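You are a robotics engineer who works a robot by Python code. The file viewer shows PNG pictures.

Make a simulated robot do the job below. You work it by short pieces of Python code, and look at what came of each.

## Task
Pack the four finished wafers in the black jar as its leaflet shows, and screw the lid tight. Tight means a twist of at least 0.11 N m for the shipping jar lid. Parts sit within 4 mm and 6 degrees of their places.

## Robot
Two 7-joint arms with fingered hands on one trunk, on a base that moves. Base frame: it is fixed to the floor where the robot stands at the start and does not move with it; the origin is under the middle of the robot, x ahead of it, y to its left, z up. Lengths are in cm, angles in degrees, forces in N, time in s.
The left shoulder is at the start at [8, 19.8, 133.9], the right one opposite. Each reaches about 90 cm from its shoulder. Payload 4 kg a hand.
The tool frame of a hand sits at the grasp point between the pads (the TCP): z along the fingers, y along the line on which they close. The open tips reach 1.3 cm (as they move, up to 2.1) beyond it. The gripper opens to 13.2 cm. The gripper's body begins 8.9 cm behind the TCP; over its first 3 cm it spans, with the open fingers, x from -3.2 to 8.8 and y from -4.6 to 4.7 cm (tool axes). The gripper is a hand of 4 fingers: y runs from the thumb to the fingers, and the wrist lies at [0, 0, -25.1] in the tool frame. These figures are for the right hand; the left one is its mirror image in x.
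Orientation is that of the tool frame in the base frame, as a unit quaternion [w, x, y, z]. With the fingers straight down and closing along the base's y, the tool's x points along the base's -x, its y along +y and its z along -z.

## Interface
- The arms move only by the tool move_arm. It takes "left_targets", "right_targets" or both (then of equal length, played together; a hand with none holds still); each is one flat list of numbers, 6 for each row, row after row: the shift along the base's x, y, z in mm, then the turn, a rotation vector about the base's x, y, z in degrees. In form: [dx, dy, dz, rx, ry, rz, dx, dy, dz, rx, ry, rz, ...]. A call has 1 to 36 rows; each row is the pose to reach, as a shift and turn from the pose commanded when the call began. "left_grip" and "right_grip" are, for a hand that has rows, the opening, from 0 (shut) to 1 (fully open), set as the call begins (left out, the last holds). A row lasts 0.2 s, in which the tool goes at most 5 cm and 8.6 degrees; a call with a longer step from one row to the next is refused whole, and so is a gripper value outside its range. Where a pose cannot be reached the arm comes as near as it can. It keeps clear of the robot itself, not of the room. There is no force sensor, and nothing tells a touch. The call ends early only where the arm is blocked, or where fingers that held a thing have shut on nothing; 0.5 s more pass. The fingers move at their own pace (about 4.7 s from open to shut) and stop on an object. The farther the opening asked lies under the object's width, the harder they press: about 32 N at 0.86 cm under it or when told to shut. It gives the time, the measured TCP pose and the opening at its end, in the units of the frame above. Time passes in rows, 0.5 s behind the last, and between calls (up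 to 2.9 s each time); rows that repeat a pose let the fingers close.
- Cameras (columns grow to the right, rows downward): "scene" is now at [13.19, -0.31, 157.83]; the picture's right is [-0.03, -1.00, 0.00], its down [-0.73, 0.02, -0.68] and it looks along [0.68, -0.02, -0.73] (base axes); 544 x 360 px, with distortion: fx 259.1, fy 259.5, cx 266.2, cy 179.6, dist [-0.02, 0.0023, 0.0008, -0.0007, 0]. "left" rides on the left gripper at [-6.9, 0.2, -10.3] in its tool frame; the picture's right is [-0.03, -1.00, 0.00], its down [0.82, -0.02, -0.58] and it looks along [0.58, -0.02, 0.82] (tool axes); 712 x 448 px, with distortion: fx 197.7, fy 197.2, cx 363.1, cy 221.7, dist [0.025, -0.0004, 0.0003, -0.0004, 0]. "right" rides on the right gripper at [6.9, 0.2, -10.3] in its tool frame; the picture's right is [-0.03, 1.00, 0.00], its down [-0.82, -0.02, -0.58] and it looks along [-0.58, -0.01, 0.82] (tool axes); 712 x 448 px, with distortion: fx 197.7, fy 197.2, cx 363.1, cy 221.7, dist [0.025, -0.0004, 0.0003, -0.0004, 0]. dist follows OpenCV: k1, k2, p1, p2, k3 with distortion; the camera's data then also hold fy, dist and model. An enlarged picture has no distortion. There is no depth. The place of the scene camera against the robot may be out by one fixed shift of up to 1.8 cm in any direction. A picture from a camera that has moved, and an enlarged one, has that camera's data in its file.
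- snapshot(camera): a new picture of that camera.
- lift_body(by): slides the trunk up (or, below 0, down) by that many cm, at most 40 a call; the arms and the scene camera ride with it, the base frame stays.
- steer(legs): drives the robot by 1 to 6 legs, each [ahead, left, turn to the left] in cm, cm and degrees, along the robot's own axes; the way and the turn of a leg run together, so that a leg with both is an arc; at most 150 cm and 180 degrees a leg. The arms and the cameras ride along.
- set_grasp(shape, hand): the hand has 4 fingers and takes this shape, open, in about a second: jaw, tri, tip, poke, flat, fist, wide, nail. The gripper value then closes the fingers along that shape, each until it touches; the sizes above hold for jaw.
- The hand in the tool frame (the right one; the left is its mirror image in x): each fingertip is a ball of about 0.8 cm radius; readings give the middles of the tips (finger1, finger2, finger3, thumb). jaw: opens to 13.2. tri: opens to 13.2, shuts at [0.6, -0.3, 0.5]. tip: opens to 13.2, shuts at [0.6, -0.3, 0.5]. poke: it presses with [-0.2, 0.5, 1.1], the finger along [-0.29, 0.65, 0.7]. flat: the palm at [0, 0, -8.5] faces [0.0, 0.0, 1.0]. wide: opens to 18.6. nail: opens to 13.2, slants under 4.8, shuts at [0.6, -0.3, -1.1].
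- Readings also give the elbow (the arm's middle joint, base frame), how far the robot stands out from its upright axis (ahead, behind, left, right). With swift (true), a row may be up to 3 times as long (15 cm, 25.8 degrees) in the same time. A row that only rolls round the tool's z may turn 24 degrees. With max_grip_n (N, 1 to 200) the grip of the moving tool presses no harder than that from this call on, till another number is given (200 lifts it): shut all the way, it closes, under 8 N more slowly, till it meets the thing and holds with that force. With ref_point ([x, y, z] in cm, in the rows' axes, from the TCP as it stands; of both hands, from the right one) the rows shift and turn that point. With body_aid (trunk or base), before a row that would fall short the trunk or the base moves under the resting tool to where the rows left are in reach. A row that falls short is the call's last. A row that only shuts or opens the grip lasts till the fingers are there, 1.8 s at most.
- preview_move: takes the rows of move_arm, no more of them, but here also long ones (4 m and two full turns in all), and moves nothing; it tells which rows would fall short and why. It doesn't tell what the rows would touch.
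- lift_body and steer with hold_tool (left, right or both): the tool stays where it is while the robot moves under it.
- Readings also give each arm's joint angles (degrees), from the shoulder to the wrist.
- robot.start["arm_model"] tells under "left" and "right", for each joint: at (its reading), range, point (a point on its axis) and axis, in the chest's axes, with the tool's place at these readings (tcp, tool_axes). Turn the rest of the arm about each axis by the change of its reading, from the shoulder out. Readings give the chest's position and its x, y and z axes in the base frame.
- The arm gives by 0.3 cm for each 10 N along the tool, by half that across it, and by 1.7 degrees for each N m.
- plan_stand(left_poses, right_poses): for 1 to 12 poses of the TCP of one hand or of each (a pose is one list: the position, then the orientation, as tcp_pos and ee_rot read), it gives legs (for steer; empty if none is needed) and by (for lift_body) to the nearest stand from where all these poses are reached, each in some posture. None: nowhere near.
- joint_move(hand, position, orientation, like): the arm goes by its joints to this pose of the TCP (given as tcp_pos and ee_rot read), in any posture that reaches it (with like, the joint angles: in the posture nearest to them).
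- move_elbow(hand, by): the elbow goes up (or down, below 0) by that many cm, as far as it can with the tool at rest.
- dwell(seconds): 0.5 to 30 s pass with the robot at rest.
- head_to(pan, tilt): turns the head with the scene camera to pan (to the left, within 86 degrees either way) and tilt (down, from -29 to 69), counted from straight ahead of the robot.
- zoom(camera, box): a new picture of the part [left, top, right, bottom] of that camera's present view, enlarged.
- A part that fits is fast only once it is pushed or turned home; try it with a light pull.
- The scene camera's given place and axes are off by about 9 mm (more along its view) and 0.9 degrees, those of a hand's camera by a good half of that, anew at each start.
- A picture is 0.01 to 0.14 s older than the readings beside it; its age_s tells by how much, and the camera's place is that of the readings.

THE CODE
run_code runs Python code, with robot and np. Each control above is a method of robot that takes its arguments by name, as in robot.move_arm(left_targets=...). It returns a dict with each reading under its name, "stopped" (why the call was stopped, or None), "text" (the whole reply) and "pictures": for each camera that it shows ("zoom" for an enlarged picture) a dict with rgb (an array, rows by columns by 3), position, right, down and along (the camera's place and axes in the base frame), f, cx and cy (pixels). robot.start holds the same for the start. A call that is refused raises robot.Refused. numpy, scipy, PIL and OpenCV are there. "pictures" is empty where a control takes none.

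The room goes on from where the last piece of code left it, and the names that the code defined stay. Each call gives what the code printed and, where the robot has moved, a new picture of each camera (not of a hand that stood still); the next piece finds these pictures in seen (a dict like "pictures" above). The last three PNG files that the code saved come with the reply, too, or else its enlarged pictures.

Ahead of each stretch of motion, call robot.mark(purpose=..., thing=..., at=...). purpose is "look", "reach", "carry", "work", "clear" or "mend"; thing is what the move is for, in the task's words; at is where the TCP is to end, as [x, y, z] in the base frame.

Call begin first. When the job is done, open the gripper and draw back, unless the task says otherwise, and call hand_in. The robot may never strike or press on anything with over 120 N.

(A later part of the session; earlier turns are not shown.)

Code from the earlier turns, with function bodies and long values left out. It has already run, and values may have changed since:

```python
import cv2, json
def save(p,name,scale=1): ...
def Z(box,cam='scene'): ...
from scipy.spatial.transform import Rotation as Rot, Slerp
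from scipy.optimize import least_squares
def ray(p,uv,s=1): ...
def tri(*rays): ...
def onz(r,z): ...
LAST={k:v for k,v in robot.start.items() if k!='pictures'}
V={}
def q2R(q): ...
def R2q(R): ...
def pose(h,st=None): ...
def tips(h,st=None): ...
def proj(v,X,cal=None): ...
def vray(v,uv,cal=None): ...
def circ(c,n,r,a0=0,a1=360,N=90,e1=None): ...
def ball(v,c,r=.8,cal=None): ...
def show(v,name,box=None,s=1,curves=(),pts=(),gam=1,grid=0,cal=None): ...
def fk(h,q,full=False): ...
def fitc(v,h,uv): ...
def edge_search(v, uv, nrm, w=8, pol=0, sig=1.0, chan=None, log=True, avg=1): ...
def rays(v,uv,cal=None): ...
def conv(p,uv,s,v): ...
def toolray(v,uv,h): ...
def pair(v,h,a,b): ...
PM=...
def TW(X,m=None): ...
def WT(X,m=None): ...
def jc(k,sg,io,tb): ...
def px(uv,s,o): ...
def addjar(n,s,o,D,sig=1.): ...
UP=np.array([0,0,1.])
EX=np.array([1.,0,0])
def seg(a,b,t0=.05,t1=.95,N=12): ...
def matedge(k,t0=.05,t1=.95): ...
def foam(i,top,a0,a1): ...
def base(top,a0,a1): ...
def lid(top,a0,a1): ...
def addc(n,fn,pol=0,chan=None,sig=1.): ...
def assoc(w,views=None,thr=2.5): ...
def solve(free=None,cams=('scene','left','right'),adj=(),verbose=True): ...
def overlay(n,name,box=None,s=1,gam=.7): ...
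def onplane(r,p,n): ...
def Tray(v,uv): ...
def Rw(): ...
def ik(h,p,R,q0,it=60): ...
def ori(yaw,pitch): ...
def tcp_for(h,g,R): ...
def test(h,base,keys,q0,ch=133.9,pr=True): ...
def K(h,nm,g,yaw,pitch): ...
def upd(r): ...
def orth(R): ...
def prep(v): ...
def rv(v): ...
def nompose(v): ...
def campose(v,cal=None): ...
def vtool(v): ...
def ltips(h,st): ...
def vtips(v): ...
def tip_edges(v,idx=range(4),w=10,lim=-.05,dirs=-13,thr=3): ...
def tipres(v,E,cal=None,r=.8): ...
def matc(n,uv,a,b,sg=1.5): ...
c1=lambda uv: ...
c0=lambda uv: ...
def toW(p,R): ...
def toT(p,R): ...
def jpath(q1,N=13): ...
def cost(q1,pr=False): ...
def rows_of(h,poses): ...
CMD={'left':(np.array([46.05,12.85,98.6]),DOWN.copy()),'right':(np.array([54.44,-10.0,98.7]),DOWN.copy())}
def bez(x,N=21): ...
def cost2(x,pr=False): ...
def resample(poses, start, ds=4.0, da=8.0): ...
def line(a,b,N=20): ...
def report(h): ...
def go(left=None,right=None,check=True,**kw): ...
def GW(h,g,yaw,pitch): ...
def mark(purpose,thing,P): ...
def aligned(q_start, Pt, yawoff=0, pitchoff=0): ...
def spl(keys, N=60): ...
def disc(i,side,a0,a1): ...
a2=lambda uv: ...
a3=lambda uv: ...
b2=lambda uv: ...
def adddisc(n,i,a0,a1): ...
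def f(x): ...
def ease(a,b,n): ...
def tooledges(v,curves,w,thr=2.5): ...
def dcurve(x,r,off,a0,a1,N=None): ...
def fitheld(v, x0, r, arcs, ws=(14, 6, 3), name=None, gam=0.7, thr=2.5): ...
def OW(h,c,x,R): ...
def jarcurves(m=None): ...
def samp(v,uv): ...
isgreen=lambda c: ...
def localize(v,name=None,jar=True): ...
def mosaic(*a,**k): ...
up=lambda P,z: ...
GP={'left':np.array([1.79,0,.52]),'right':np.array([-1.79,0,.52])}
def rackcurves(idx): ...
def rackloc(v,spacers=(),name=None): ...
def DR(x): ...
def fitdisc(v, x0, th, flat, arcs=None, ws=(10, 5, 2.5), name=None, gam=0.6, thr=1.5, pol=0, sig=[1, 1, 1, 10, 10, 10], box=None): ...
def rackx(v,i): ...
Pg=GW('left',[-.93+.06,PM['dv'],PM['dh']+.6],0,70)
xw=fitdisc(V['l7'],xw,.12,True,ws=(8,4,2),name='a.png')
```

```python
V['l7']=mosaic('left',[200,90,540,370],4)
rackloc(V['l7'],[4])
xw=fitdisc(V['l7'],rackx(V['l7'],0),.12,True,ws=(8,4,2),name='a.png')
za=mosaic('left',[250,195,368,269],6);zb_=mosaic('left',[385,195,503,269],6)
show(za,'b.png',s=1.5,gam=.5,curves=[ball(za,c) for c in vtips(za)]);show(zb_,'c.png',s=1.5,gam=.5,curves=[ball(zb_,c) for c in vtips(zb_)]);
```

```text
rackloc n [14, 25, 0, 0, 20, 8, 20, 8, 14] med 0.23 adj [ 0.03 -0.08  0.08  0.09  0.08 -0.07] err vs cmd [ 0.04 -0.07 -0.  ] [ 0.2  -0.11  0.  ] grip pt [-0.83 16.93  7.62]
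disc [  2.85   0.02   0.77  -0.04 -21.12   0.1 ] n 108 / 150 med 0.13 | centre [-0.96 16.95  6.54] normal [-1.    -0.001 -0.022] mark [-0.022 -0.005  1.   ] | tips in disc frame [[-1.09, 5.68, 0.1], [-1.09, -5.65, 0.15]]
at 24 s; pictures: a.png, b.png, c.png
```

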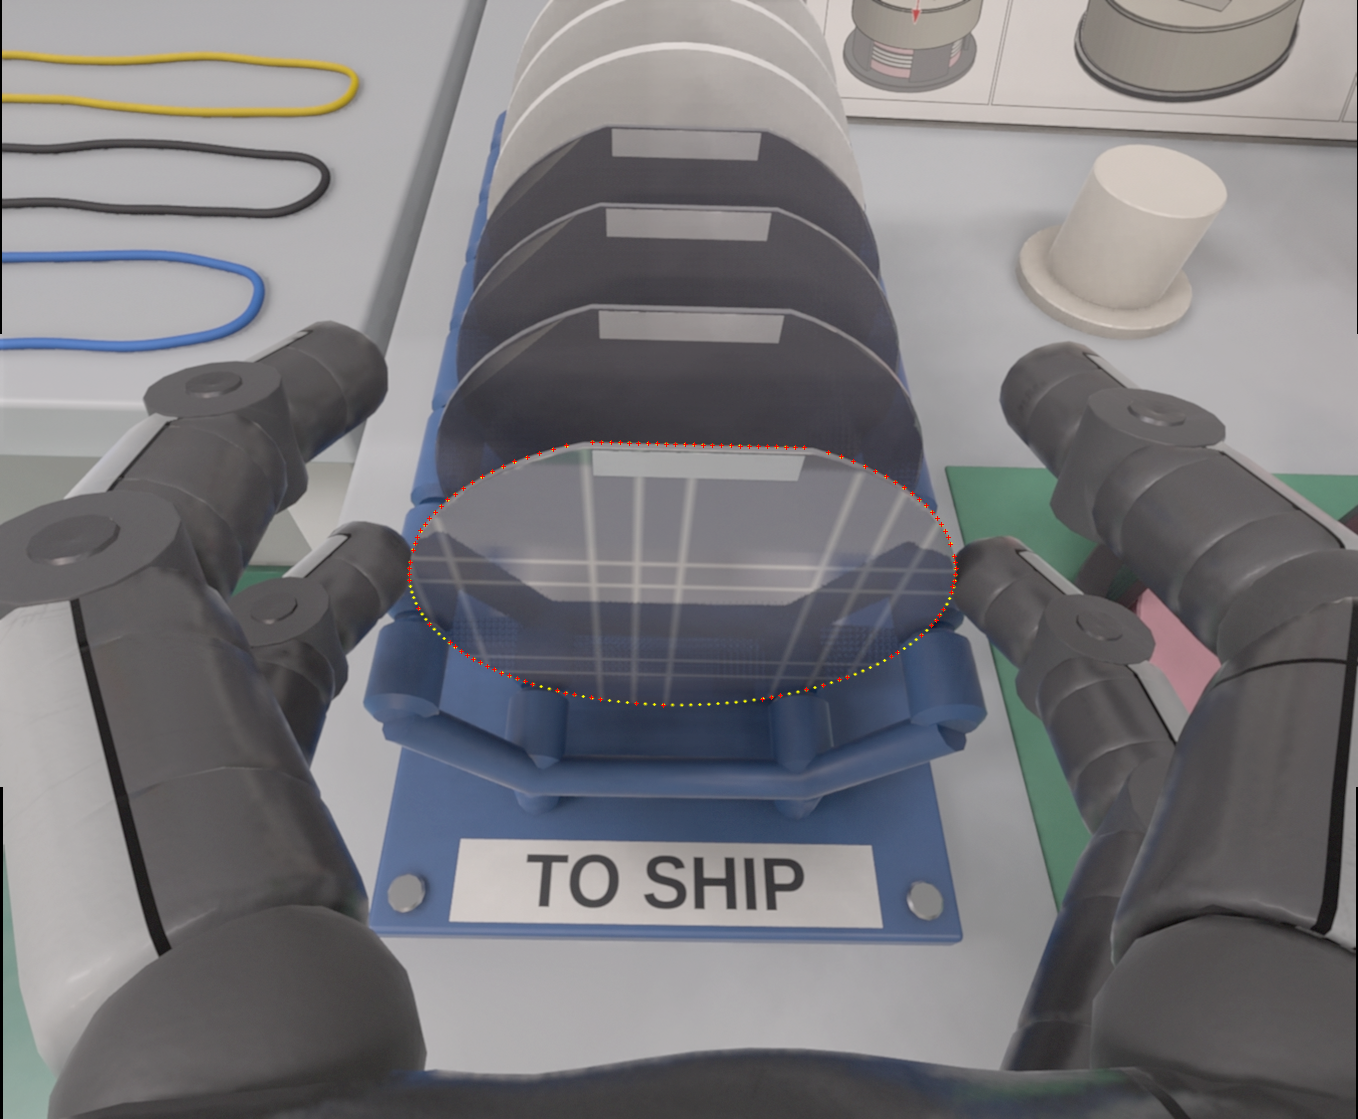

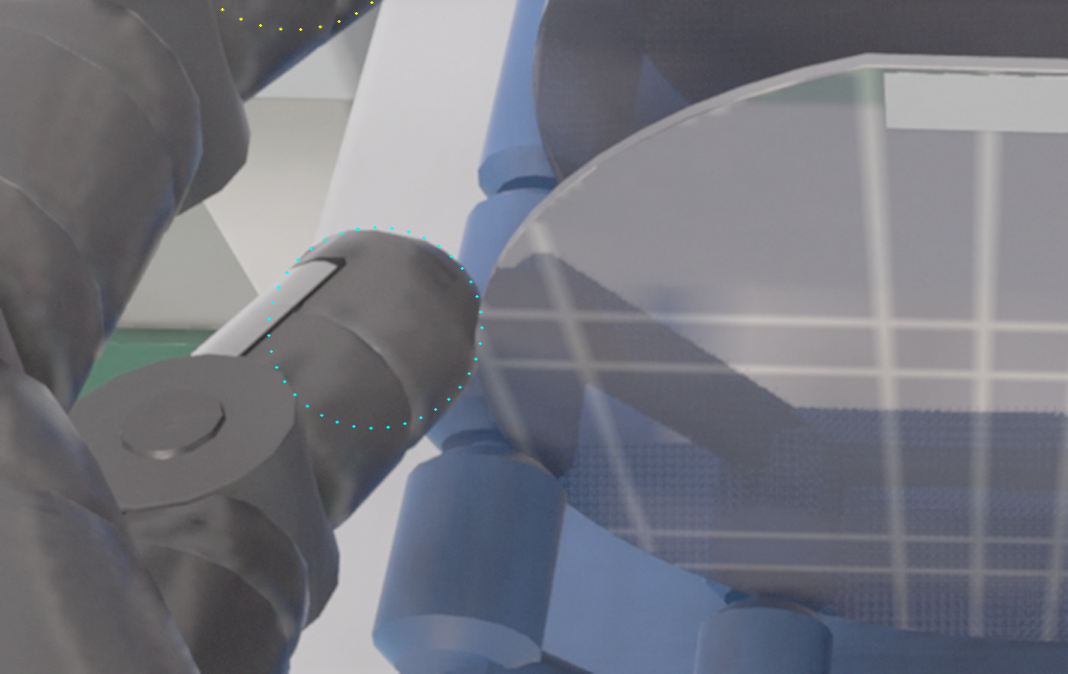

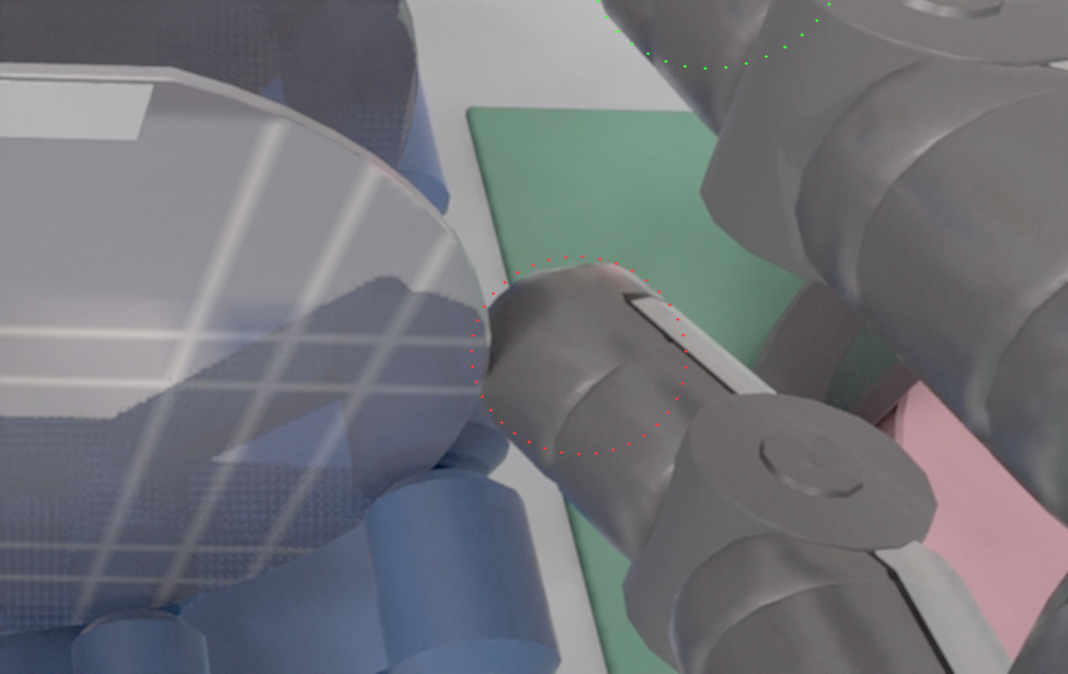

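```python
CMD['left']=vtool(V['l7'])
Pg=GW('left',[-.95+.06,PM['dv'],PM['dh']+.52],0,70)
mark('mend','first wafer',Pg)
go(left=[Pg])
go(left=[Pg]*4,left_grip=9.1/13.2,max_grip_n=8)
V['l8']=mosaic('left',[250,150,487,299],3)
xw=fitdisc(V['l8'],rackx(V['l8'],0),.12,True,ws=(10,5,2),name='a.png')
```

```text
left t 25.1 tcpT [-0.65 17.07  8.91] err [0.12 0.08 0.01] [-0.32 -0.35  0.04] w 9.69 q [23.0, -37.8, 33.5, 99.3, 74.6, -58.3, 40.8] chest [16.9, -0.02, 133.59] 
   tips [[-1.73, 5.67, 0.5], [1.83, 5.69, 0.46], [1.78, -5.74, 0.52], [-1.86, -5.62, 0.54]]
["left joints allow a turn about the tool's z of: [220.0, -50.0]"]
left t 26.6 tcpT [-0.77 16.9   8.8 ] err [-0.   -0.09 -0.1 ] [-0.32 -0.35  0.04] w 9.21 q [22.9, -37.7, 33.5, 99.3, 74.6, -58.2, 40.8] chest [16.94, -0.04, 133.59] 
   tips [[-1.83, 5.27, 0.52], [1.86, 5.61, 0.51], [1.81, -5.53, 0.54], [-1.81, -5.3, 0.53]]
["left joints allow a turn about the tool's z of: [220.0, -50.0]"]
disc [  2.34   0.02   0.5   -0.04 -21.12   0.42] n 111 / 150 med 0.13 | centre [-1.03 16.86  6.48] normal [-1.    -0.002 -0.025] mark [-0.025 -0.001  1.   ] | tips in disc frame [[-0.47, 5.6, 0.21], [-0.54, -5.54, 0.23]]
at 27 s; pictures: scene, left, a.png
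```

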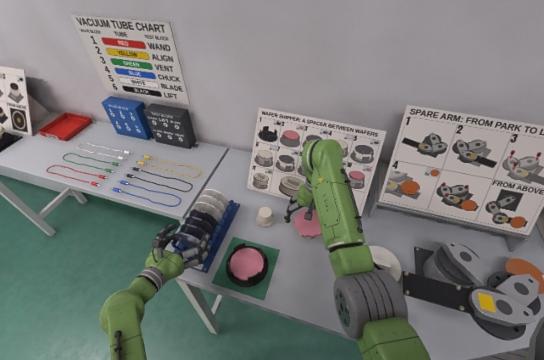

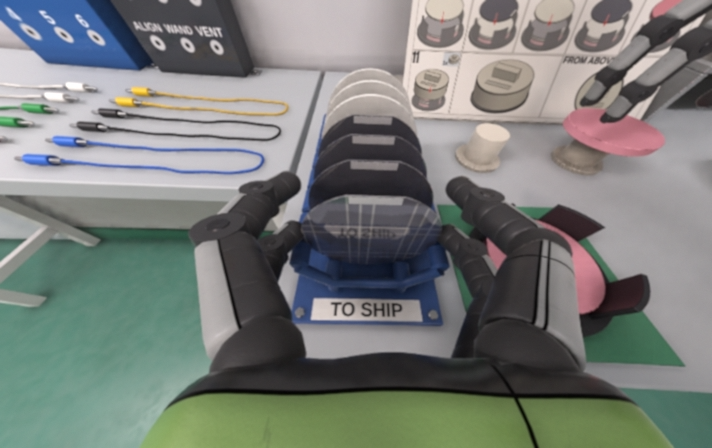

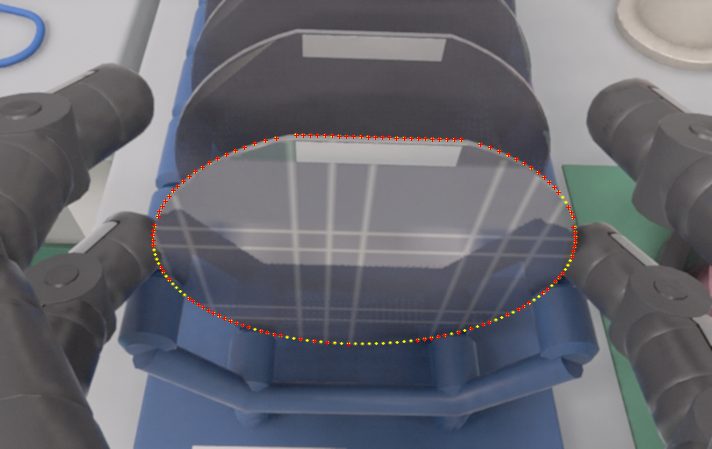

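```python
mark('carry','first wafer',GW('left',[0,-.6,2],-90,-6))
go(left=[up(Pg,.25),up(Pg,.6)])
V['l9']=mosaic('left',[250,150,487,299],3)
xw=fitdisc(V['l9'],xw,.12,True,ws=(10,5,2),name='a.png')
```

```text
left t 27.5 tcpT [-0.79 17.09  9.44] err [-0.02  0.1  -0.06] [-0.32 -0.35  0.04] w 9.21 q [23.2, -38.2, 34.3, 100.0, 74.3, -59.1, 42.0] chest [16.93, -0.04, 133.59] 
   tips [[-1.83, 5.27, 0.52], [1.82, 5.53, 0.53], [1.78, -5.43, 0.49], [-1.81, -5.3, 0.53]]
["left joints allow a turn about the tool's z of: [220.0, -40.0]"]
disc [  2.25   0.03   0.47   0.42 -23.46 -10.71] n 69 / 150 med 0.4 | centre [-1.09 17.05  7.15] normal [-0.998  0.006 -0.066] mark [-0.064  0.191  0.98 ] | tips in disc frame [[-1.42, 5.33, 0.2], [0.61, -5.44, 0.25]]
at 27 s; pictures: scene, left, a.png
```

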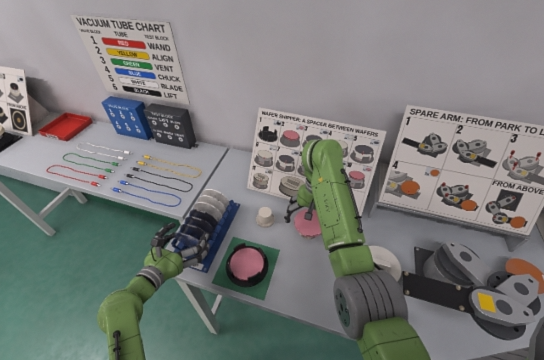

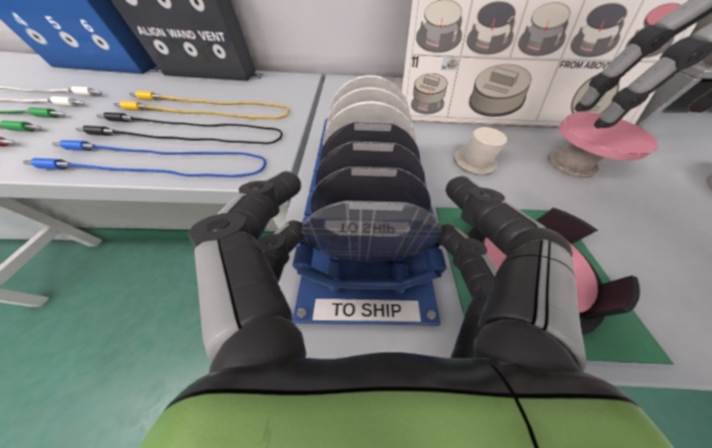

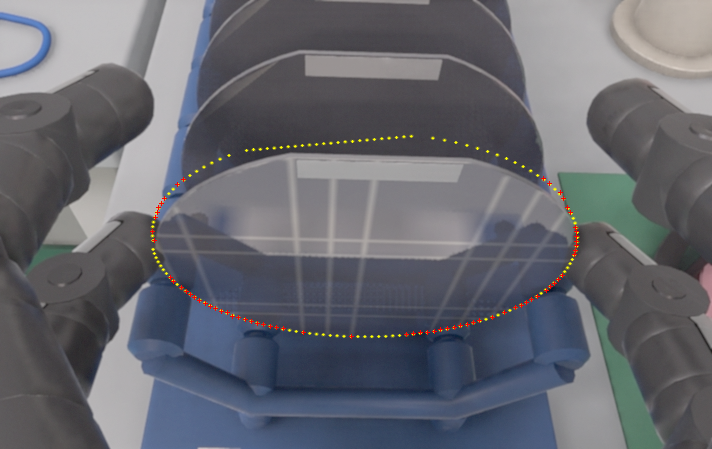

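```python
def coarse(v,x0,th,flat,tilts=np.arange(-16,16.1,1),de=np.arange(-.4,.41,.05),dn=np.arange(-.4,.41,.05)):
    im=cv2.GaussianBlur(np.log(v['rgb'].astype(np.float32)+15),(0,0),1.5);gx,gy=cv2.Sobel(im,-1,1,0),cv2.Sobel(im,-1,0,1);p,R=vtool(v);o,Rc=campose(v);A=R.T@Rc;b=(p-o)@Rc
    B=circ([0,0,0],UP,4.99,-178,178,110)
    if flat: B[:,0]=np.maximum(B[:,0],-4.73)
    ol=DR(x0).T@(R.T@(o-p)-x0[:3]);B[:,2]=np.where(np.sum((ol[:2]-B[:,:2])*B[:,:2],1)>0,th/2,-th/2)
    g=GP['left'];c0_=DR(np.r_[x0[:3],0,x0[4],0]).T@(x0[:3]-g);best=(-1,None)
    for t in tilts:
        x=np.r_[0,0,0,0,x0[4]+t,0];D=DR(x);BD=B@D.T
        for e in de:
            for n_ in dn:
                c=g+D@(c0_+[e,0,n_]);Y=(c+BD)@A+b;uv=np.c_[v['cx']+v['f']*Y[:,0]/Y[:,2],v['cy']+v['f']*Y[:,1]/Y[:,2]];tg=np.gradient(uv,axis=0);tg/=np.linalg.norm(tg,axis=1)[:,None]
                I=np.clip(np.round(uv).astype(int),0,[im.shape[1]-1,im.shape[0]-1]);s=np.linalg.norm(gx[I[:,1],I[:,0]]*tg[:,1:2]-gy[I[:,1],I[:,0]]*tg[:,0:1],axis=1);s=np.sqrt(s).mean()
                if s>best[0]: best=(s,np.r_[c,x[3:]])
    return best[1]
xw=np.array([2.34,.02,.5,0,-21.1,0])
xw=fitdisc(V['l9'],coarse(V['l9'],xw,.12,True),.12,True,ws=(4,2),name='a.png')
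```

```text
disc [  2.51  -0.01   0.6    0.09 -24.64   0.17] n 114 / 150 med 0.14 | centre [-1.05 17.01  6.86] normal [-0.996 -0.    -0.087] mark [-0.087  0.002  0.996] | tips in disc frame [[-0.67, 5.54, 0.23], [-0.72, -5.42, 0.21]]
at 27 s; pictures: a.png
```

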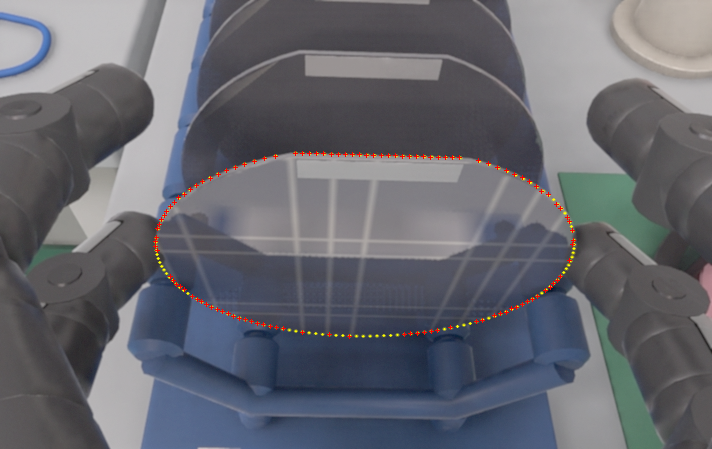

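```python
rackloc(mosaic('left',[250,130,500,340],3))
go(left=[up(Pg,1.0),up(Pg,1.6),up(Pg,2.1)])
V['l10']=mosaic('left',[250,150,487,299],3)
xw=fitdisc(V['l10'],coarse(V['l10'],xw,.12,True),.12,True,ws=(4,2),name='a.png')
```

```text
rackloc n [7, 23, 0, 0, 20, 8, 20, 8] med 0.22 adj [ 0.03 -0.02  0.08  0.03  0.05 -0.12] err vs cmd [0.03 0.02 0.  ] [-0.29 -0.27 -0.04] grip pt [-0.86 17.    7.64]
left t 28.7 tcpT [-0.76 17.01 11.05] err [0.01 0.02 0.05] [-0.31 -0.28  0.21] w 8.85 q [23.1, -39.1, 36.1, 101.5, 73.0, -60.6, 45.2] chest [16.9, -0.02, 133.59] 
   tips [[-1.83, 5.27, 0.52], [1.69, 5.29, 0.41], [1.81, -5.24, 0.49], [-1.81, -5.3, 0.53]]
["left joints allow a turn about the tool's z of: [220.0, -30.0]"]
disc [  2.56  -0.02   1.07  -0.11 -18.51   0.43] n 72 / 150 med 0.24 | centre [-0.62 17.    8.22] normal [-1.    -0.004  0.022] mark [ 0.022 -0.002  1.   ] | tips in disc frame [[-0.9, 5.31, -0.37], [-0.96, -5.22, -0.31]]
at 29 s; pictures: scene, left, a.png
```

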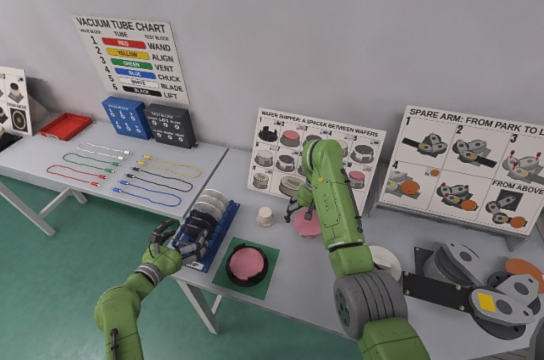

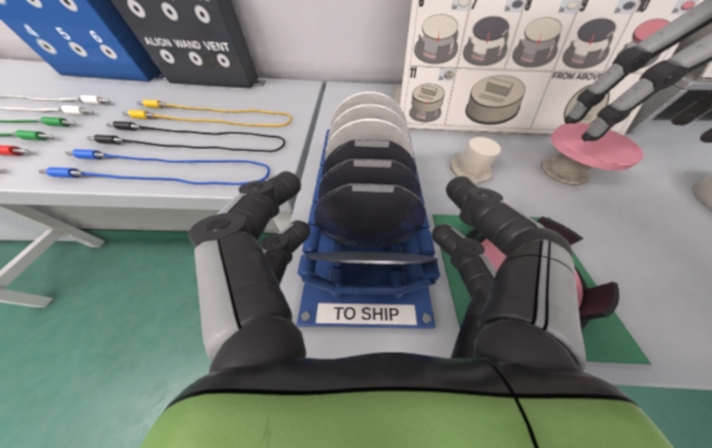

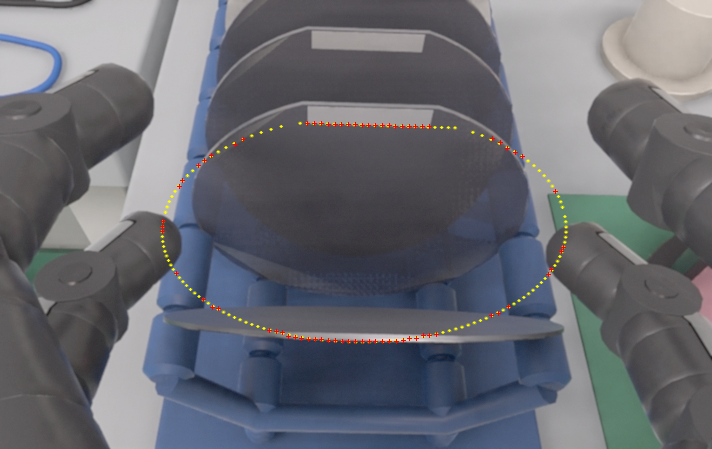

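```python
V['l11']=mosaic('left',[250,130,500,340],5);rackloc(V['l11'])
V['s3']=mosaic('scene',[145,195,245,275],6)
show(V['l11'],'a.png',gam=.55,grid=50);show(V['s3'],'b.png',s=2,gam=.6,grid=50);
```

```text
rackloc n [9, 26, 0, 0, 20, 8, 20, 8] med 0.24 adj [ 0.08 -0.02  0.03  0.08  0.03 -0.13] err vs cmd [0.08 0.04 0.01] [-0.25 -0.19 -0.01] grip pt [-0.8  17.03  9.15]
at 29 s; pictures: a.png, b.png
```

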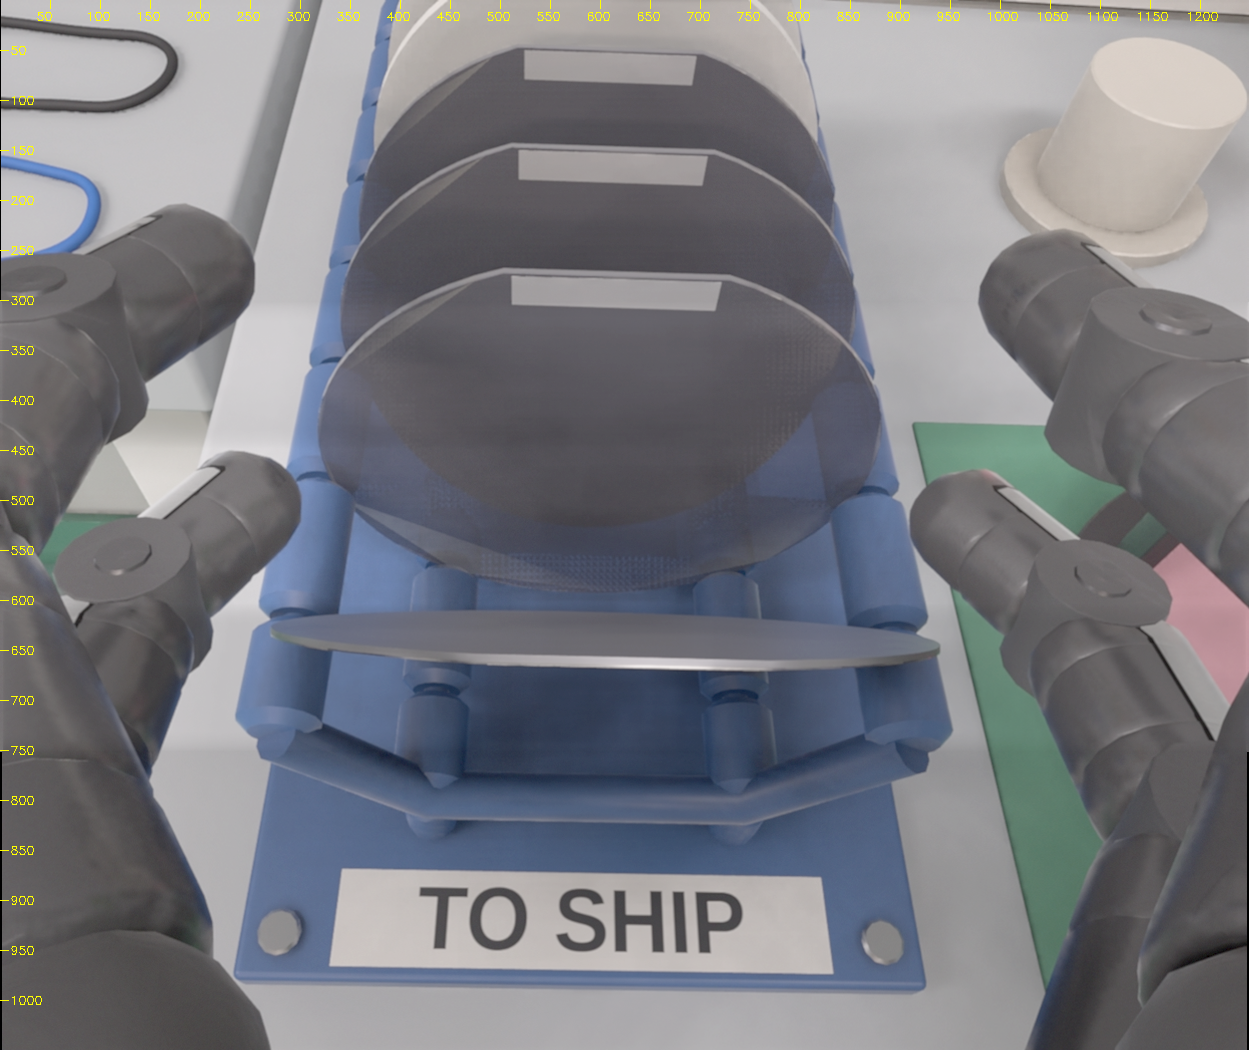

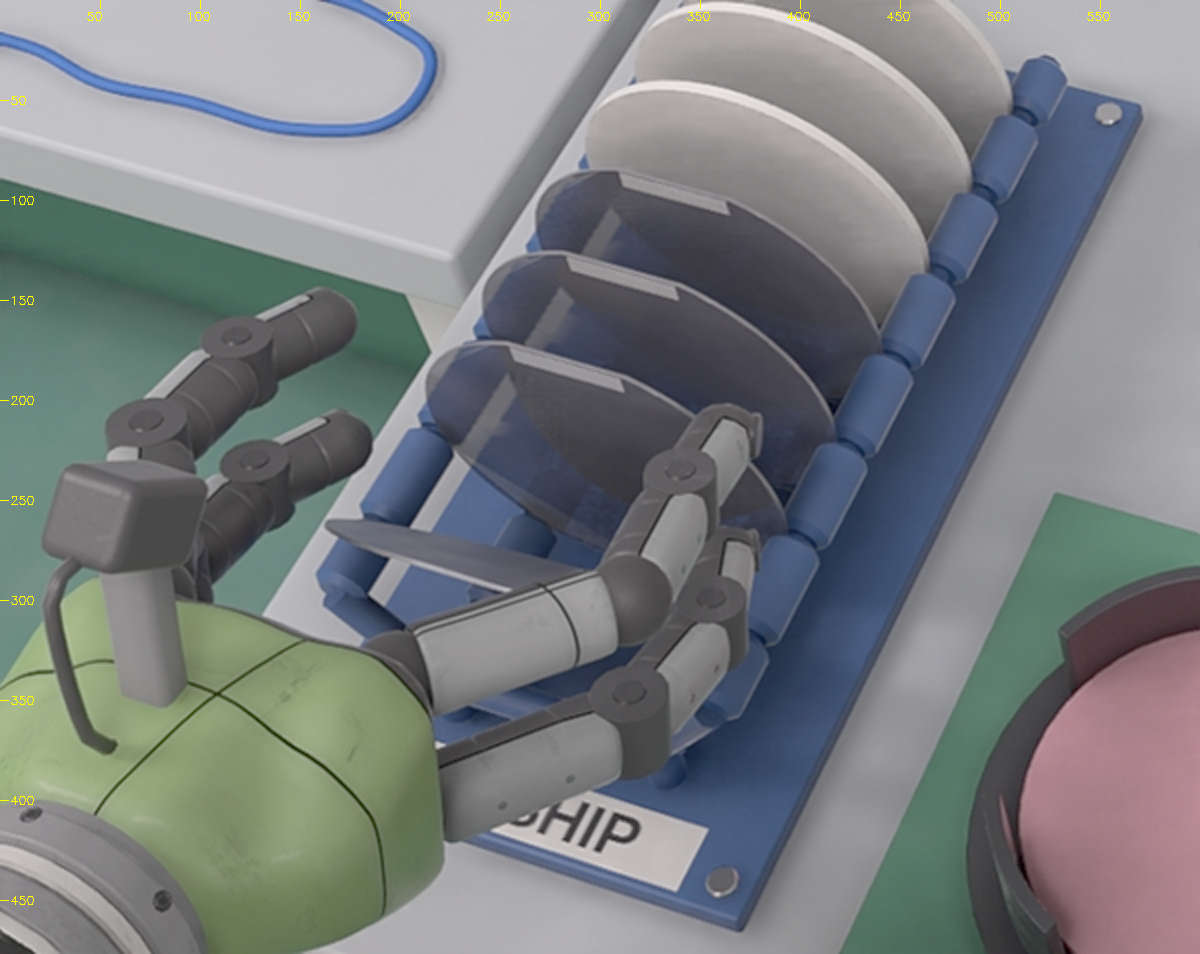

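```python
def wcurve(x,flat=True,N=240):
    B=circ([0,0,0],EX,4.99,-180,180,N,UP)
    if flat: B[:,2]=np.minimum(B[:,2],4.73)
    return x[:3]+B@(rv([0,0,x[4]])@rv([0,x[3],0])@rv([x[5],0,0])).T
def dist2poly(uv,Q):
    a,b=Q[:-1],Q[1:];t=np.clip(np.sum((uv[:,None]-a)*(b-a),-1)/(np.sum((b-a)**2,-1)+1e-9),0,1);return np.linalg.norm(uv[:,None]-a-t[...,None]*(b-a),axis=-1).min(1)
ob={'l11':np.array([(270,633),(940,649),(600,611),(450,613),(750,619),(340,619),(870,631),(600,666),(480,663),(720,668),(340,650),(870,663)],float),'s3':np.array([px(u,2,[0,0]) for u in[(326,522),(400,528),(480,546),(570,572),(360,549),(430,570),(495,590)]])}
s=least_squares(lambda x:np.concatenate([dist2poly(uv,proj(V[n],TW(wcurve(x)))) for n,uv in ob.items()]+[[x[5]/2]]),[-1.6,17,6.6,-30,0,0]);xl=s.x;print(xl,np.round(s.fun,1))
show(V['l11'],'a.png',[200,500,1000,850],1.3,gam=.55,curves=[TW(wcurve(xl,N=80))]);
print(WT(campose(V['l11'])[0]))
try:
    import mujoco;print(mujoco.__version__)
except Exception as ex: print(ex)
for nm,a,b in(('L',(35,279),(123,556)),('R',(1175,318),(1103,577))): print('DIP',pair(V['l11'],'left',a,b))
```

```text
[ -1.693  16.964   7.022 -29.407   0.307  -0.544] [ 0.   0.   2.4  0.1  0.5  0.9  0.8  0.5  0.3  0.3  1.6  0.7  0.5  0.3  1.4  3.2  1.9  1.2  1.4 -0.3]
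[-8.393 17.895 21.37 ]
3.10.0
DIP (array([-2.793,  5.923, -1.675]), [0.01, 0.01])
DIP (array([-2.353, -6.055, -1.149]), [0.2, 0.2])
at 29 s; pictures: a.png
```

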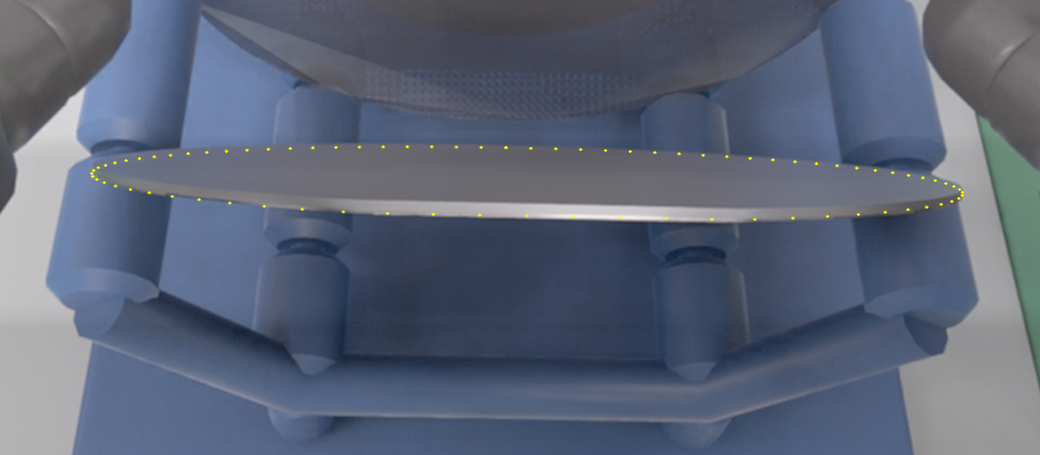

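```python
from scipy.optimize import fsolve
MCP=np.array([3.4,-10.1]);LK=[5.52,3.45,2.35]
def finger(y):
    def pts(a):
        an=np.radians([a[0],a[0]-a[1],a[0]-1.95*a[1]]);return MCP+np.vstack([[0,0],np.cumsum(np.c_[np.sin(an),np.cos(an)]*np.array(LK)[:,None],0)])
    a=fsolve(lambda a:pts(a)[-1]-[y,.52],[10,18]);return pts(a),a[0]-1.95*a[1]
for y in(.86,1.15,2.1,5.28,6.47): print(y,finger(y)[0].round(2).tolist(),round(finger(y)[1],1))
PSI=26.
def discR(yaw,elev):
    # columns: m (to the mark), s, n (front face).  yaw 0, elev 90: upright in the rack
    return rv([0,0,yaw])@rv([0,-elev,0])
# tool axes in the disc frame: wrist toward m and -s, tool y = n, tool x toward -s
wz=-np.array([np.cos(np.radians(PSI)),-np.sin(np.radians(PSI)),0]);RDT=np.c_[np.cross(UP,wz),UP,wz]
PA=np.array([1.79,0,.52])
def pinchpose(g,D): R=D@RDT;return np.array(g,float)-R@PA,R
def release_path(hs,Lw,d,th,phi0=20,w=2.6,tau1=70,far=-4.95,clr=.3,n=7,yaw=-90,off=np.zeros(3)):
    D=discR(yaw,phi0);mh=discR(yaw,0)[:,0];E=mh*far+[0,0,hs]+off
    P0=pinchpose(E+D[:,0]*(Lw-d)+D[:,2]*th/2,D);yb=.8+w/2;B=np.array([1.79,-yb,.52]);b0=P0[0]+P0[1]@B
    unf=finger(yb)[1]-finger(.86)[1];out=[];err0=None
    for t in np.linspace(0,1,n+1):
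        tau=phi0+(tau1-phi0)*t;z=(b0[2]-hs)+(.8+clr-(b0[2]-hs))*min(1,2*t)
        def bc(phi):
            rel=np.radians(tau+unf-phi);s=min(Lw,Lw-d+.8*rel);a=np.radians(phi)+max(0,rel-d/.8);ph=np.radians(phi)
            return np.array([s*np.cos(ph)+.8*np.sin(a),s*np.sin(ph)-.8*np.cos(a)])
        ph=fsolve(lambda p:bc(p[0])[1]-z,[10])[0];Y=bc(ph)[0]
        if err0 is None: err0=(b0-E)@mh-Y;continue
        b=E+mh*(Y+err0*(1-t)-.1*t)+[0,0,z];R=discR(yaw,tau)@RDT;out.append((b-R@B,R))
    for dy,dz,dt in((.25,0,2),(.65,.1,4)): R=discR(yaw,tau1+dt)@RDT;out.append((b+mh*dy+[0,0,dz]-R@B,R))
    return P0,out
P0_,o_=release_path(1.76,9.73,.5,.12)
print([(p+R@[1.79,-2.1,.52]).round(2).tolist() for p,R in [P0_]+o_])
FY=np.linspace(.6,3,13);FT=np.array([finger(y)[0] for y in FY])
def fpts(y): return np.array([[np.interp(y,FY,FT[:,i,j]) for j in range(2)] for i in range(4)])
def simrel(hs,flat,d,muf,mus,err=(0,0,0),dact=None,noslip=3,**kw):
    th=.12 if flat else .3;Lw=9.73 if flat else 10.;dact=dact or d
    B=circ([0,0,0],UP,5,0,360,49)[:-1]
    if flat: B[:,0]=np.minimum(B[:,0],4.73)
    vs=' '.join('%f'%x for x in (np.vstack([B+[0,0,th/2],B-[0,0,th/2]])/100).ravel())
    walls=''.join('<geom type="box" pos="%f %f .0243" euler="0 0 %f" size=".00175 .0066 .0167" friction="%f"/>'%(.0534*np.cos(np.radians(a)),.0534*np.sin(np.radians(a)),a,mus) for k in range(4) for a in 45+90*k+np.array([-13.8,0,13.8]))
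    fb=''.join('<body name="f%d" gravcomp="1"><freejoint/><geom type="capsule" fromto="0 0 0 0 0 -.0235" size=".008" mass="1000" priority="1" condim="4" friction="%f .005" contype="2" conaffinity="0"/></body>'%(i,muf) for i in range(4))
    m=mujoco.MjModel.from_xml_string('<mujoco><option timestep=".001" cone="elliptic" impratio="10" noslip_iterations="%d"/><default><geom solref=".004 1" contype="1" conaffinity="0"/></default><asset><mesh name="w" vertex="%s"/></asset><worldbody>%s<geom type="cylinder" size=".0495 .005" pos="0 0 %f" friction="%f"/><body name="w"><freejoint/><geom type="mesh" mesh="w" mass=".022" friction="%f" conaffinity="3"/></body>%s</worldbody></mujoco>'%(noslip,vs,walls,hs/100-.005,mus,mus,fb))
    dd=mujoco.MjData(m);P0,out=release_path(hs,Lw,d,th,**kw);D=P0[1]@RDT.T;w=kw.get('w',2.6);err=np.array(err,float)
    dd.qpos[:3]=(P0[0]+err+P0[1]@PA-D[:,0]*(Lw-5-dact))/100;dd.qpos[3:7]=R2q(D)
    keys=[P0]*6+out+[out[-1]]*3;T=np.arange(len(keys))*.2;sl=Slerp(T,Rot.from_matrix([k[1] for k in keys]));Pk=np.array([k[0] for k in keys])+err
    def st(t):
        p=np.array([np.interp(t,T,Pk[:,i]) for i in range(3)]);R=sl(t).as_matrix();F=fpts(min(.8+th/2+1.4*t,.8+w/2));a=np.degrees(np.arctan2(*(F[3]-F[2])))
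        return [((p+R@[sx*1.79,sy*F[3,0],.52])/100,R@rv([-sy*a,0,0])) for sx in(1,-1) for sy in(1,-1)]
    vm=0;a=st(0)
    for t in np.arange(0,T[-1]-.021,.02):
        b=st(t+.02)
        for i in range(4):
            dd.qpos[7+7*i:14+7*i]=np.r_[a[i][0],R2q(a[i][1])];dd.qvel[6+6*i:12+6*i]=np.r_[(b[i][0]-a[i][0])/.02,Rot.from_matrix(a[i][1].T@b[i][1]).as_rotvec()/.02]
        for _ in range(20): mujoco.mj_step(m,dd);vm=max(vm,np.linalg.norm(dd.qvel[:3]))
        a=b
    Rf=q2R(dd.qpos[3:7]);return np.r_[dd.qpos[:3]*100-[0,0,hs+th/2],np.degrees(np.arccos(min(1,Rf[2,2]))),np.degrees(np.arctan2(Rf[1,0],Rf[0,0]))+90,vm]
for hs,flat in((1.76,True),(2.72,False),(3.02,True)):
    for muf,mus in((.5,.3),(1,.4),(1.6,.25)):
        print(hs,flat,muf,mus,simrel(hs,flat,.5,muf,mus,(0,0,.05)).round(2),simrel(hs,flat,.5,muf,mus,(.08,-.1,.1),.65).round(2),simrel(hs,flat,.5,muf,mus,(-.05,.1,.1),.4).round(2))
```

```text
0.86 [[3.4, -10.1], [3.46, -4.58], [2.32, -1.32], [0.86, 0.52]] -38.3
1.15 [[3.4, -10.1], [3.7, -4.59], [2.62, -1.31], [1.15, 0.52]] -38.7
2.1 [[3.4, -10.1], [4.41, -4.67], [3.55, -1.33], [2.1, 0.52]] -38.0
5.28 [[3.4, -10.1], [5.84, -5.15], [6.03, -1.71], [5.28, 0.52]] -18.7
6.47 [[3.4, -10.1], [5.95, -5.21], [6.63, -1.82], [6.47, 0.52]] -4.0
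[[0.0, -4.42, 3.0], [0.0, -4.51, 2.96], [0.0, -4.59, 2.92], [0.0, -4.67, 2.88], [0.0, -4.75, 2.86], [0.0, -4.83, 2.86], [0.0, -4.9, 2.86], [0.0, -4.97, 2.86], [0.0, -5.22, 2.86], [0.0, -5.62, 2.96]]
1.76 True 0.5 0.3 [ 0.    0.17 -0.    0.    0.06  0.31] [ 0.04  0.14 -0.    0.   -0.34  0.33] [ 0.    0.17 -0.    0.   -0.31  0.31]
1.76 True 1 0.4 [ 0.01  0.18 -0.    0.    0.23  0.31] [ 0.06 -0.12 -0.    0.    0.08  0.31] [-0.    0.17 -0.    0.   -0.53  0.31]
1.76 True 1.6 0.25 [-0.01  0.11 -0.    0.    0.07  0.33] [-0.04 -0.15 -0.    0.    0.08  0.32] [-0.    0.18 -0.    0.   -0.64  0.31]
2.72 False 0.5 0.3 [-0.    0.16 -0.    0.   -0.    0.3 ] [ 0.06  0.15 -0.    0.   -0.18  0.34] [-0.    0.17 -0.    0.   -0.43  0.32]
2.72 False 1 0.4 [ 0.01  0.17 -0.    0.    0.25  0.3 ] [ 0.08 -0.13 -0.    0.   -0.01  0.32] [-0.02  0.16 -0.    0.   -0.62  0.3 ]
2.72 False 1.6 0.25 [-0.    0.17 -0.    0.    0.07  0.31] [ 0.18 -0.39  0.89 10.28 -0.02  0.11] [-0.01  0.16 -0.    0.   -0.57  0.31]
3.02 True 0.5 0.3 [ 0.    0.17 -0.    0.    0.06  0.31] [ 0.04  0.14 -0.    0.   -0.34  0.33] [-0.    0.17 -0.    0.   -0.35  0.31]
3.02 True 1 0.4 [ 0.01  0.18 -0.    0.    0.2   0.31] [ 0.05 -0.11 -0.    0.   -0.03  0.28] [-0.    0.18 -0.    0.   -0.49  0.32]
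3.02 True 1.6 0.25 [-0.01  0.14 -0.    0.    0.05  0.32] [ 0.09 -0.7   1.03 11.92 -0.15  0.1 ] [-0.    0.18 -0.    0.   -0.64  0.31]
at 29 s; pictures: none, as the robot has not moved
```

```python
def rackpose(i,d=.5,dz=0,du=0,lean=0):
    top=4.73 if i<4 else 5.;return pinchpose([PM['d%d'%i]+du,PM['dv'],PM['dh']+top-d+dz],discR(0,90+lean))
Dl=discR(0,90+29.4);gl=xl[:3]+Dl[:,0]*(4.73-.55)
P0_,o_=release_path(1.76,9.73,.5,.12)
KR=[('prelean',*pinchpose(gl+Dl[:,0]*2.5,Dl)),('lean',*pinchpose(gl,Dl)),('up',*pinchpose(gl+Dl[:,0]*7,Dl)),('mid',*pinchpose([-2,5,16],discR(-45,65))),('over',P0_[0]+[0,0,3],P0_[1]),('place',*P0_),('roll',*o_[-1]),('out',o_[-1][0]+[0,0,6],o_[-1][1]),('pre s6',*rackpose(6,dz=2.5)),('s6',*rackpose(6)),('s6 up',*rackpose(6,dz=6)),('over',P0_[0]+[0,0,3],P0_[1]),('place',*P0_),('roll',*o_[-1]),('w1',*rackpose(1)),K('right','f2',[17,-15,5.2],0,0),('lid',np.array([10,-37,5.5]),ori(90,0))]
def test2(h,base,keys,q0,ch=133.6):
    q=np.array(q0,float);Rb=rv([0,0,base[2]]);p0,R0=fk(h,q);O=np.array([base[0],base[1],ch])
    for nm,p,R in keys:
        p1=Rb.T@(TW(p)-O);R1=Rb.T@Rw()@R;w=Rot.from_matrix(R1@R0.T).as_rotvec(degrees=True);em=0
        for t in np.linspace(0,1,13)[1:]:
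            q,e=ik(h,p0+(p1-p0)*t,rv(w*t)@R0,q);em=max(em,e)
        p0,R0=p1,R1;_,_,pts,ax=fk(h,q,True);T_=WT(pts@Rb.T+O);F=np.vstack([seg(T_[3],T_[4],0,1),seg(T_[4],T_[5],0,1),seg(T_[5],p,0,.7)])
        bl=np.linalg.norm(np.maximum(0,np.maximum([-4.2,-60,19.4]-F,F-[1,-37.2,20])),axis=1).min()
        print('  ',nm,q.round(0),'err %.1f'%em,'bend %.0f'%np.degrees(np.arccos(ax[4]@ax[6])),'wristT',T_[5].round(0),'elbT',T_[3].round(0),'elb',pts[3].round(0),'blade %.0f'%bl)
for b in[(17,0,0),(17,10,0),(14,13,0)]: print(b);test2('right',b,KR,LAST['right_joint angles'])
```

```text
(17, 0, 0)
   prelean [-56.  -4.  60.  57. 132.  95.  39.] err 0.0 bend 79 wristT [-17.   7.  34.] elbT [-23. -21.  25.] elb [ 16.  -8. -23.] blade 25
   lean [-55.  -4.  57.  57. 134.  91.  41.] err 0.0 bend 76 wristT [-15.   7.  31.] elbT [-23. -22.  25.] elb [ 16.  -8. -24.] blade 25
   up [-59.  -5.  65.  58. 127. 103.  37.] err 0.0 bend 85 wristT [-19.   7.  38.] elbT [-24. -21.  27.] elb [ 16.  -7. -22.] blade 26
   mid [-26. -19.  65.  78. 163. 116.  67.] err 0.0 bend 94 wristT [-2. -9. 38.] elbT [-20. -29.  24.] elb [ 16. -16. -25.] blade 18
   over [-33. -16. -26. 136. 164.  25. 171.] err 7.0 bend 22 wristT [-16. -22.  16.] elbT [-34. -46.  18.] elb [ -3. -27. -31.] blade 19
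   place [-33. -15. -26. 131. 164.  21. 172.] err 5.9 bend 18 wristT [-16. -22.  13.] elbT [-34. -46.  17.] elb [ -3. -27. -31.] blade 20
   roll [-36.  11. -26. 134. 130. 111. 110.] err 5.5 bend 91 wristT [-10. -10.  26.] elbT [-25. -34.  15.] elb [ 10. -19. -34.] blade 20
   out [-36.  15. -25. 140. 120. 129.  97.] err 0.0 bend 103 wristT [-10. -10.  32.] elbT [-24. -31.  15.] elb [ 12. -17. -33.] blade 20
   pre s6 [-25.  62. -12.  56. 164. 105.  15.] err 0.3 bend 87 wristT [16.  7. 38.] elbT [ -6. -14.  33.] elb [ 35.  -7. -16.] blade 26
   s6 [-25.  56.  -5.  54. 164. 104.  15.] err 1.2 bend 86 wristT [15.  7. 36.] elbT [ -6. -15.  31.] elb [ 34.  -7. -17.] blade 25
   s6 up [-24.  63. -11.  58. 162. 111.  13.] err 1.0 bend 91 wristT [16.  7. 41.] elbT [ -5. -14.  34.] elb [ 36.  -7. -15.] blade 27
   over [-33. -45.  29. 107. 164.  22. 172.] err 9.4 bend 19 wristT [-16. -22.  16.] elbT [-34. -46.  20.] elb [ -3. -27. -29.] blade 19
   place [-33. -22. -12. 124. 164.  21. 172.] err 5.8 bend 18 wristT [-16. -22.  13.] elbT [-34. -46.  17.] elb [ -3. -27. -31.] blade 20
   roll [-36. -19.  30. 103. 133. 106. 114.] err 5.4 bend 87 wristT [-10. -10.  26.] elbT [-26. -35.  17.] elb [  9. -19. -32.] blade 20
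   w1 [-36.  23.  30.  60. 158. 111.  24.] err 0.0 bend 91 wristT [ 2.  7. 35.] elbT [-14. -17.  26.] elb [ 26.  -7. -23.] blade 23
   f2 [ -5.   7.  41.  63. 123. 144.  59.] err 0.0 bend 111 wristT [ 15. -15.  31.] elbT [-11. -28.  23.] elb [ 25. -18. -25.] blade 12
   lid [ 23. -29.  75.  62. 128. 138. -54.] err 0.0 bend 108 wristT [ 10. -37.  31.] elbT [-20. -36.  25.] elb [ 14. -22. -24.] blade 6
(17, 10, 0)
   prelean [-47. -24.  67.  73. 136.  96.  30.] err 0.0 bend 80 wristT [-17.   7.  34.] elbT [-27. -20.  23.] elb [ 13. -14. -25.] blade 29
   lean [-46. -23.  64.  72. 139.  92.  31.] err 0.0 bend 77 wristT [-15.   7.  31.] elbT [-27. -20.  23.] elb [ 13. -15. -26.] blade 29
   up [-51. -25.  73.  74. 131. 104.  28.] err 0.0 bend 86 wristT [-19.   7.  38.] elbT [-28. -19.  25.] elb [ 13. -14. -24.] blade 30
   mid [-11. -26.  66.  85. 164. 126.  50.] err 0.0 bend 101 wristT [-2. -9. 38.] elbT [-25. -23.  23.] elb [ 14. -19. -26.] blade 23
   over [-23. -65.  50.  97. 164.  14. 172.] err 11.6 bend 12 wristT [-20. -17.  17.] elbT [-42. -37.  24.] elb [ -7. -26. -24.] blade 26
   place [-23. -52.  31. 104. 164.  14. 172.] err 10.3 bend 12 wristT [-20. -17.  14.] elbT [-42. -37.  21.] elb [ -7. -26. -27.] blade 26
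   roll [-17.   0. -20. 139. 141. 108.  96.] err 9.8 bend 89 wristT [-10. -10.  26.] elbT [-32. -28.  15.] elb [  6. -20. -34.] blade 25
   out [-17.   4. -17. 145. 130. 128.  84.] err 0.0 bend 102 wristT [-10. -10.  32.] elbT [-29. -26.  15.] elb [  9. -19. -34.] blade 25
   pre s6 [-15.  59. -22.  76. 161. 119.   1.] err 0.0 bend 96 wristT [16.  7. 37.] elbT [ -8. -10.  29.] elb [ 34. -13. -20.] blade 29
   s6 [-15.  58. -22.  74. 163. 114.   3.] err 0.0 bend 93 wristT [16.  7. 35.] elbT [ -8. -10.  28.] elb [ 34. -13. -20.] blade 28
   s6 up [-15.  61. -21.  77. 157. 126.  -1.] err 0.0 bend 101 wristT [16.  7. 41.] elbT [ -7. -10.  30.] elb [ 35. -12. -19.] blade 29
   over [-24. -23. -26. 139. 164.  20. 171.] err 13.6 bend 17 wristT [-21. -17.  16.] elbT [-42. -38.  20.] elb [ -8. -27. -29.] blade 26
   place [-23. -22. -26. 134. 164.  16. 172.] err 10.4 bend 14 wristT [-20. -17.  13.] elbT [-42. -38.  19.] elb [ -7. -26. -29.] blade 27
   roll [-17.   3. -26. 142. 141. 108.  97.] err 10.0 bend 89 wristT [-10. -10.  26.] elbT [-32. -28.  15.] elb [  6. -20. -34.] blade 25
   w1 [-26.  41. -26. 108. 151. 130.   7.] err 0.0 bend 103 wristT [ 2.  7. 35.] elbT [-17. -13.  21.] elb [ 25. -12. -28.] blade 28
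   f2 [  7.  39. -26. 104. 108. 161.  32.] err 0.0 bend 117 wristT [ 15. -15.  31.] elbT [-13. -22.  20.] elb [ 26. -22. -29.] blade 17
   lid [ 36.  29. -26. 117. 106. 164. -89.] err 1.5 bend 118 wristT [  9. -37.  30.] elbT [-18. -30.  17.] elb [ 18. -27. -31.] blade 4
(14, 13, 0)
   prelean [-41. -24.  67.  73. 141.  95.  25.] err 0.0 bend 79 wristT [-17.   7.  34.] elbT [-30. -18.  23.] elb [ 14. -15. -25.] blade 33
   lean [-39. -22.  64.  72. 144.  90.  26.] err 0.0 bend 76 wristT [-15.   7.  31.] elbT [-30. -18.  23.] elb [ 14. -15. -26.] blade 32
   up [-44. -26.  72.  75. 136. 103.  23.] err 0.0 bend 85 wristT [-19.   7.  38.] elbT [-31. -18.  25.] elb [ 13. -15. -24.] blade 33
   mid [ -5. -18.  62.  82. 164. 130.  43.] err 0.0 bend 103 wristT [-2. -9. 38.] elbT [-26. -21.  23.] elb [ 17. -19. -26.] blade 25
   over [  8.   0.  -4. 140. 164. 128.  95.] err 15.1 bend 102 wristT [ -8. -19.  34.] elbT [-31. -24.  15.] elb [ 11. -20. -34.] blade 21
   place [-19. -19. -26. 130. 164.  15. 172.] err 15.0 bend 13 wristT [-22. -15.  12.] elbT [-45. -34.  18.] elb [ -6. -25. -30.] blade 29
   roll [-10.   7. -26. 138. 145. 108.  90.] err 12.0 bend 89 wristT [-10. -10.  26.] elbT [-34. -25.  15.] elb [  8. -20. -34.] blade 26
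   out [-10.  11. -24. 144. 135. 126.  79.] err 0.0 bend 101 wristT [-10. -10.  32.] elbT [-31. -23.  15.] elb [ 11. -19. -34.] blade 26
   pre s6 [-12.  64. -22.  66. 164. 114.  -1.] err 0.0 bend 93 wristT [16.  7. 37.] elbT [-10.  -9.  31.] elb [ 36. -14. -17.] blade 31
   s6 [-12.  53.  -5.  58. 164. 112.  -0.] err 0.8 bend 92 wristT [15.  7. 35.] elbT [-10.  -9.  30.] elb [ 36. -14. -19.] blade 30
   s6 up [-12.  60. -10.  63. 160. 121.  -3.] err 0.6 bend 98 wristT [16.  7. 41.] elbT [-9. -9. 32.] elb [ 37. -14. -16.] blade 31
   over [  8.   2.  -7. 140. 164. 128.  94.] err 15.0 bend 102 wristT [ -8. -19.  34.] elbT [-31. -24.  15.] elb [ 11. -20. -34.] blade 21
   place [-18. -66.  64.  78. 164.   7. 172.] err 15.0 bend 6 wristT [-21. -14.  14.] elbT [-44. -32.  25.] elb [ -4. -23. -24.] blade 29
   roll [-10.  -1. -11. 131. 145. 108.  90.] err 11.7 bend 89 wristT [-10. -10.  26.] elbT [-34. -25.  15.] elb [  8. -20. -34.] blade 26
   w1 [-21.  35.  -9.  96. 153. 130.   2.] err 0.0 bend 103 wristT [ 2.  7. 35.] elbT [-19. -11.  21.] elb [ 27. -13. -27.] blade 30
   f2 [ 10.  37. -11.  88. 117. 151.  38.] err 0.0 bend 114 wristT [ 15. -15.  31.] elbT [-14. -21.  22.] elb [ 28. -23. -27.] blade 18
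   lid [ 37.  21.   6.  91. 107. 163. -89.] err 0.0 bend 118 wristT [ 10. -37.  31.] elbT [-18. -29.  20.] elb [ 22. -30. -29.] blade 5
at 29 s; pictures: none, as the robot has not moved
```

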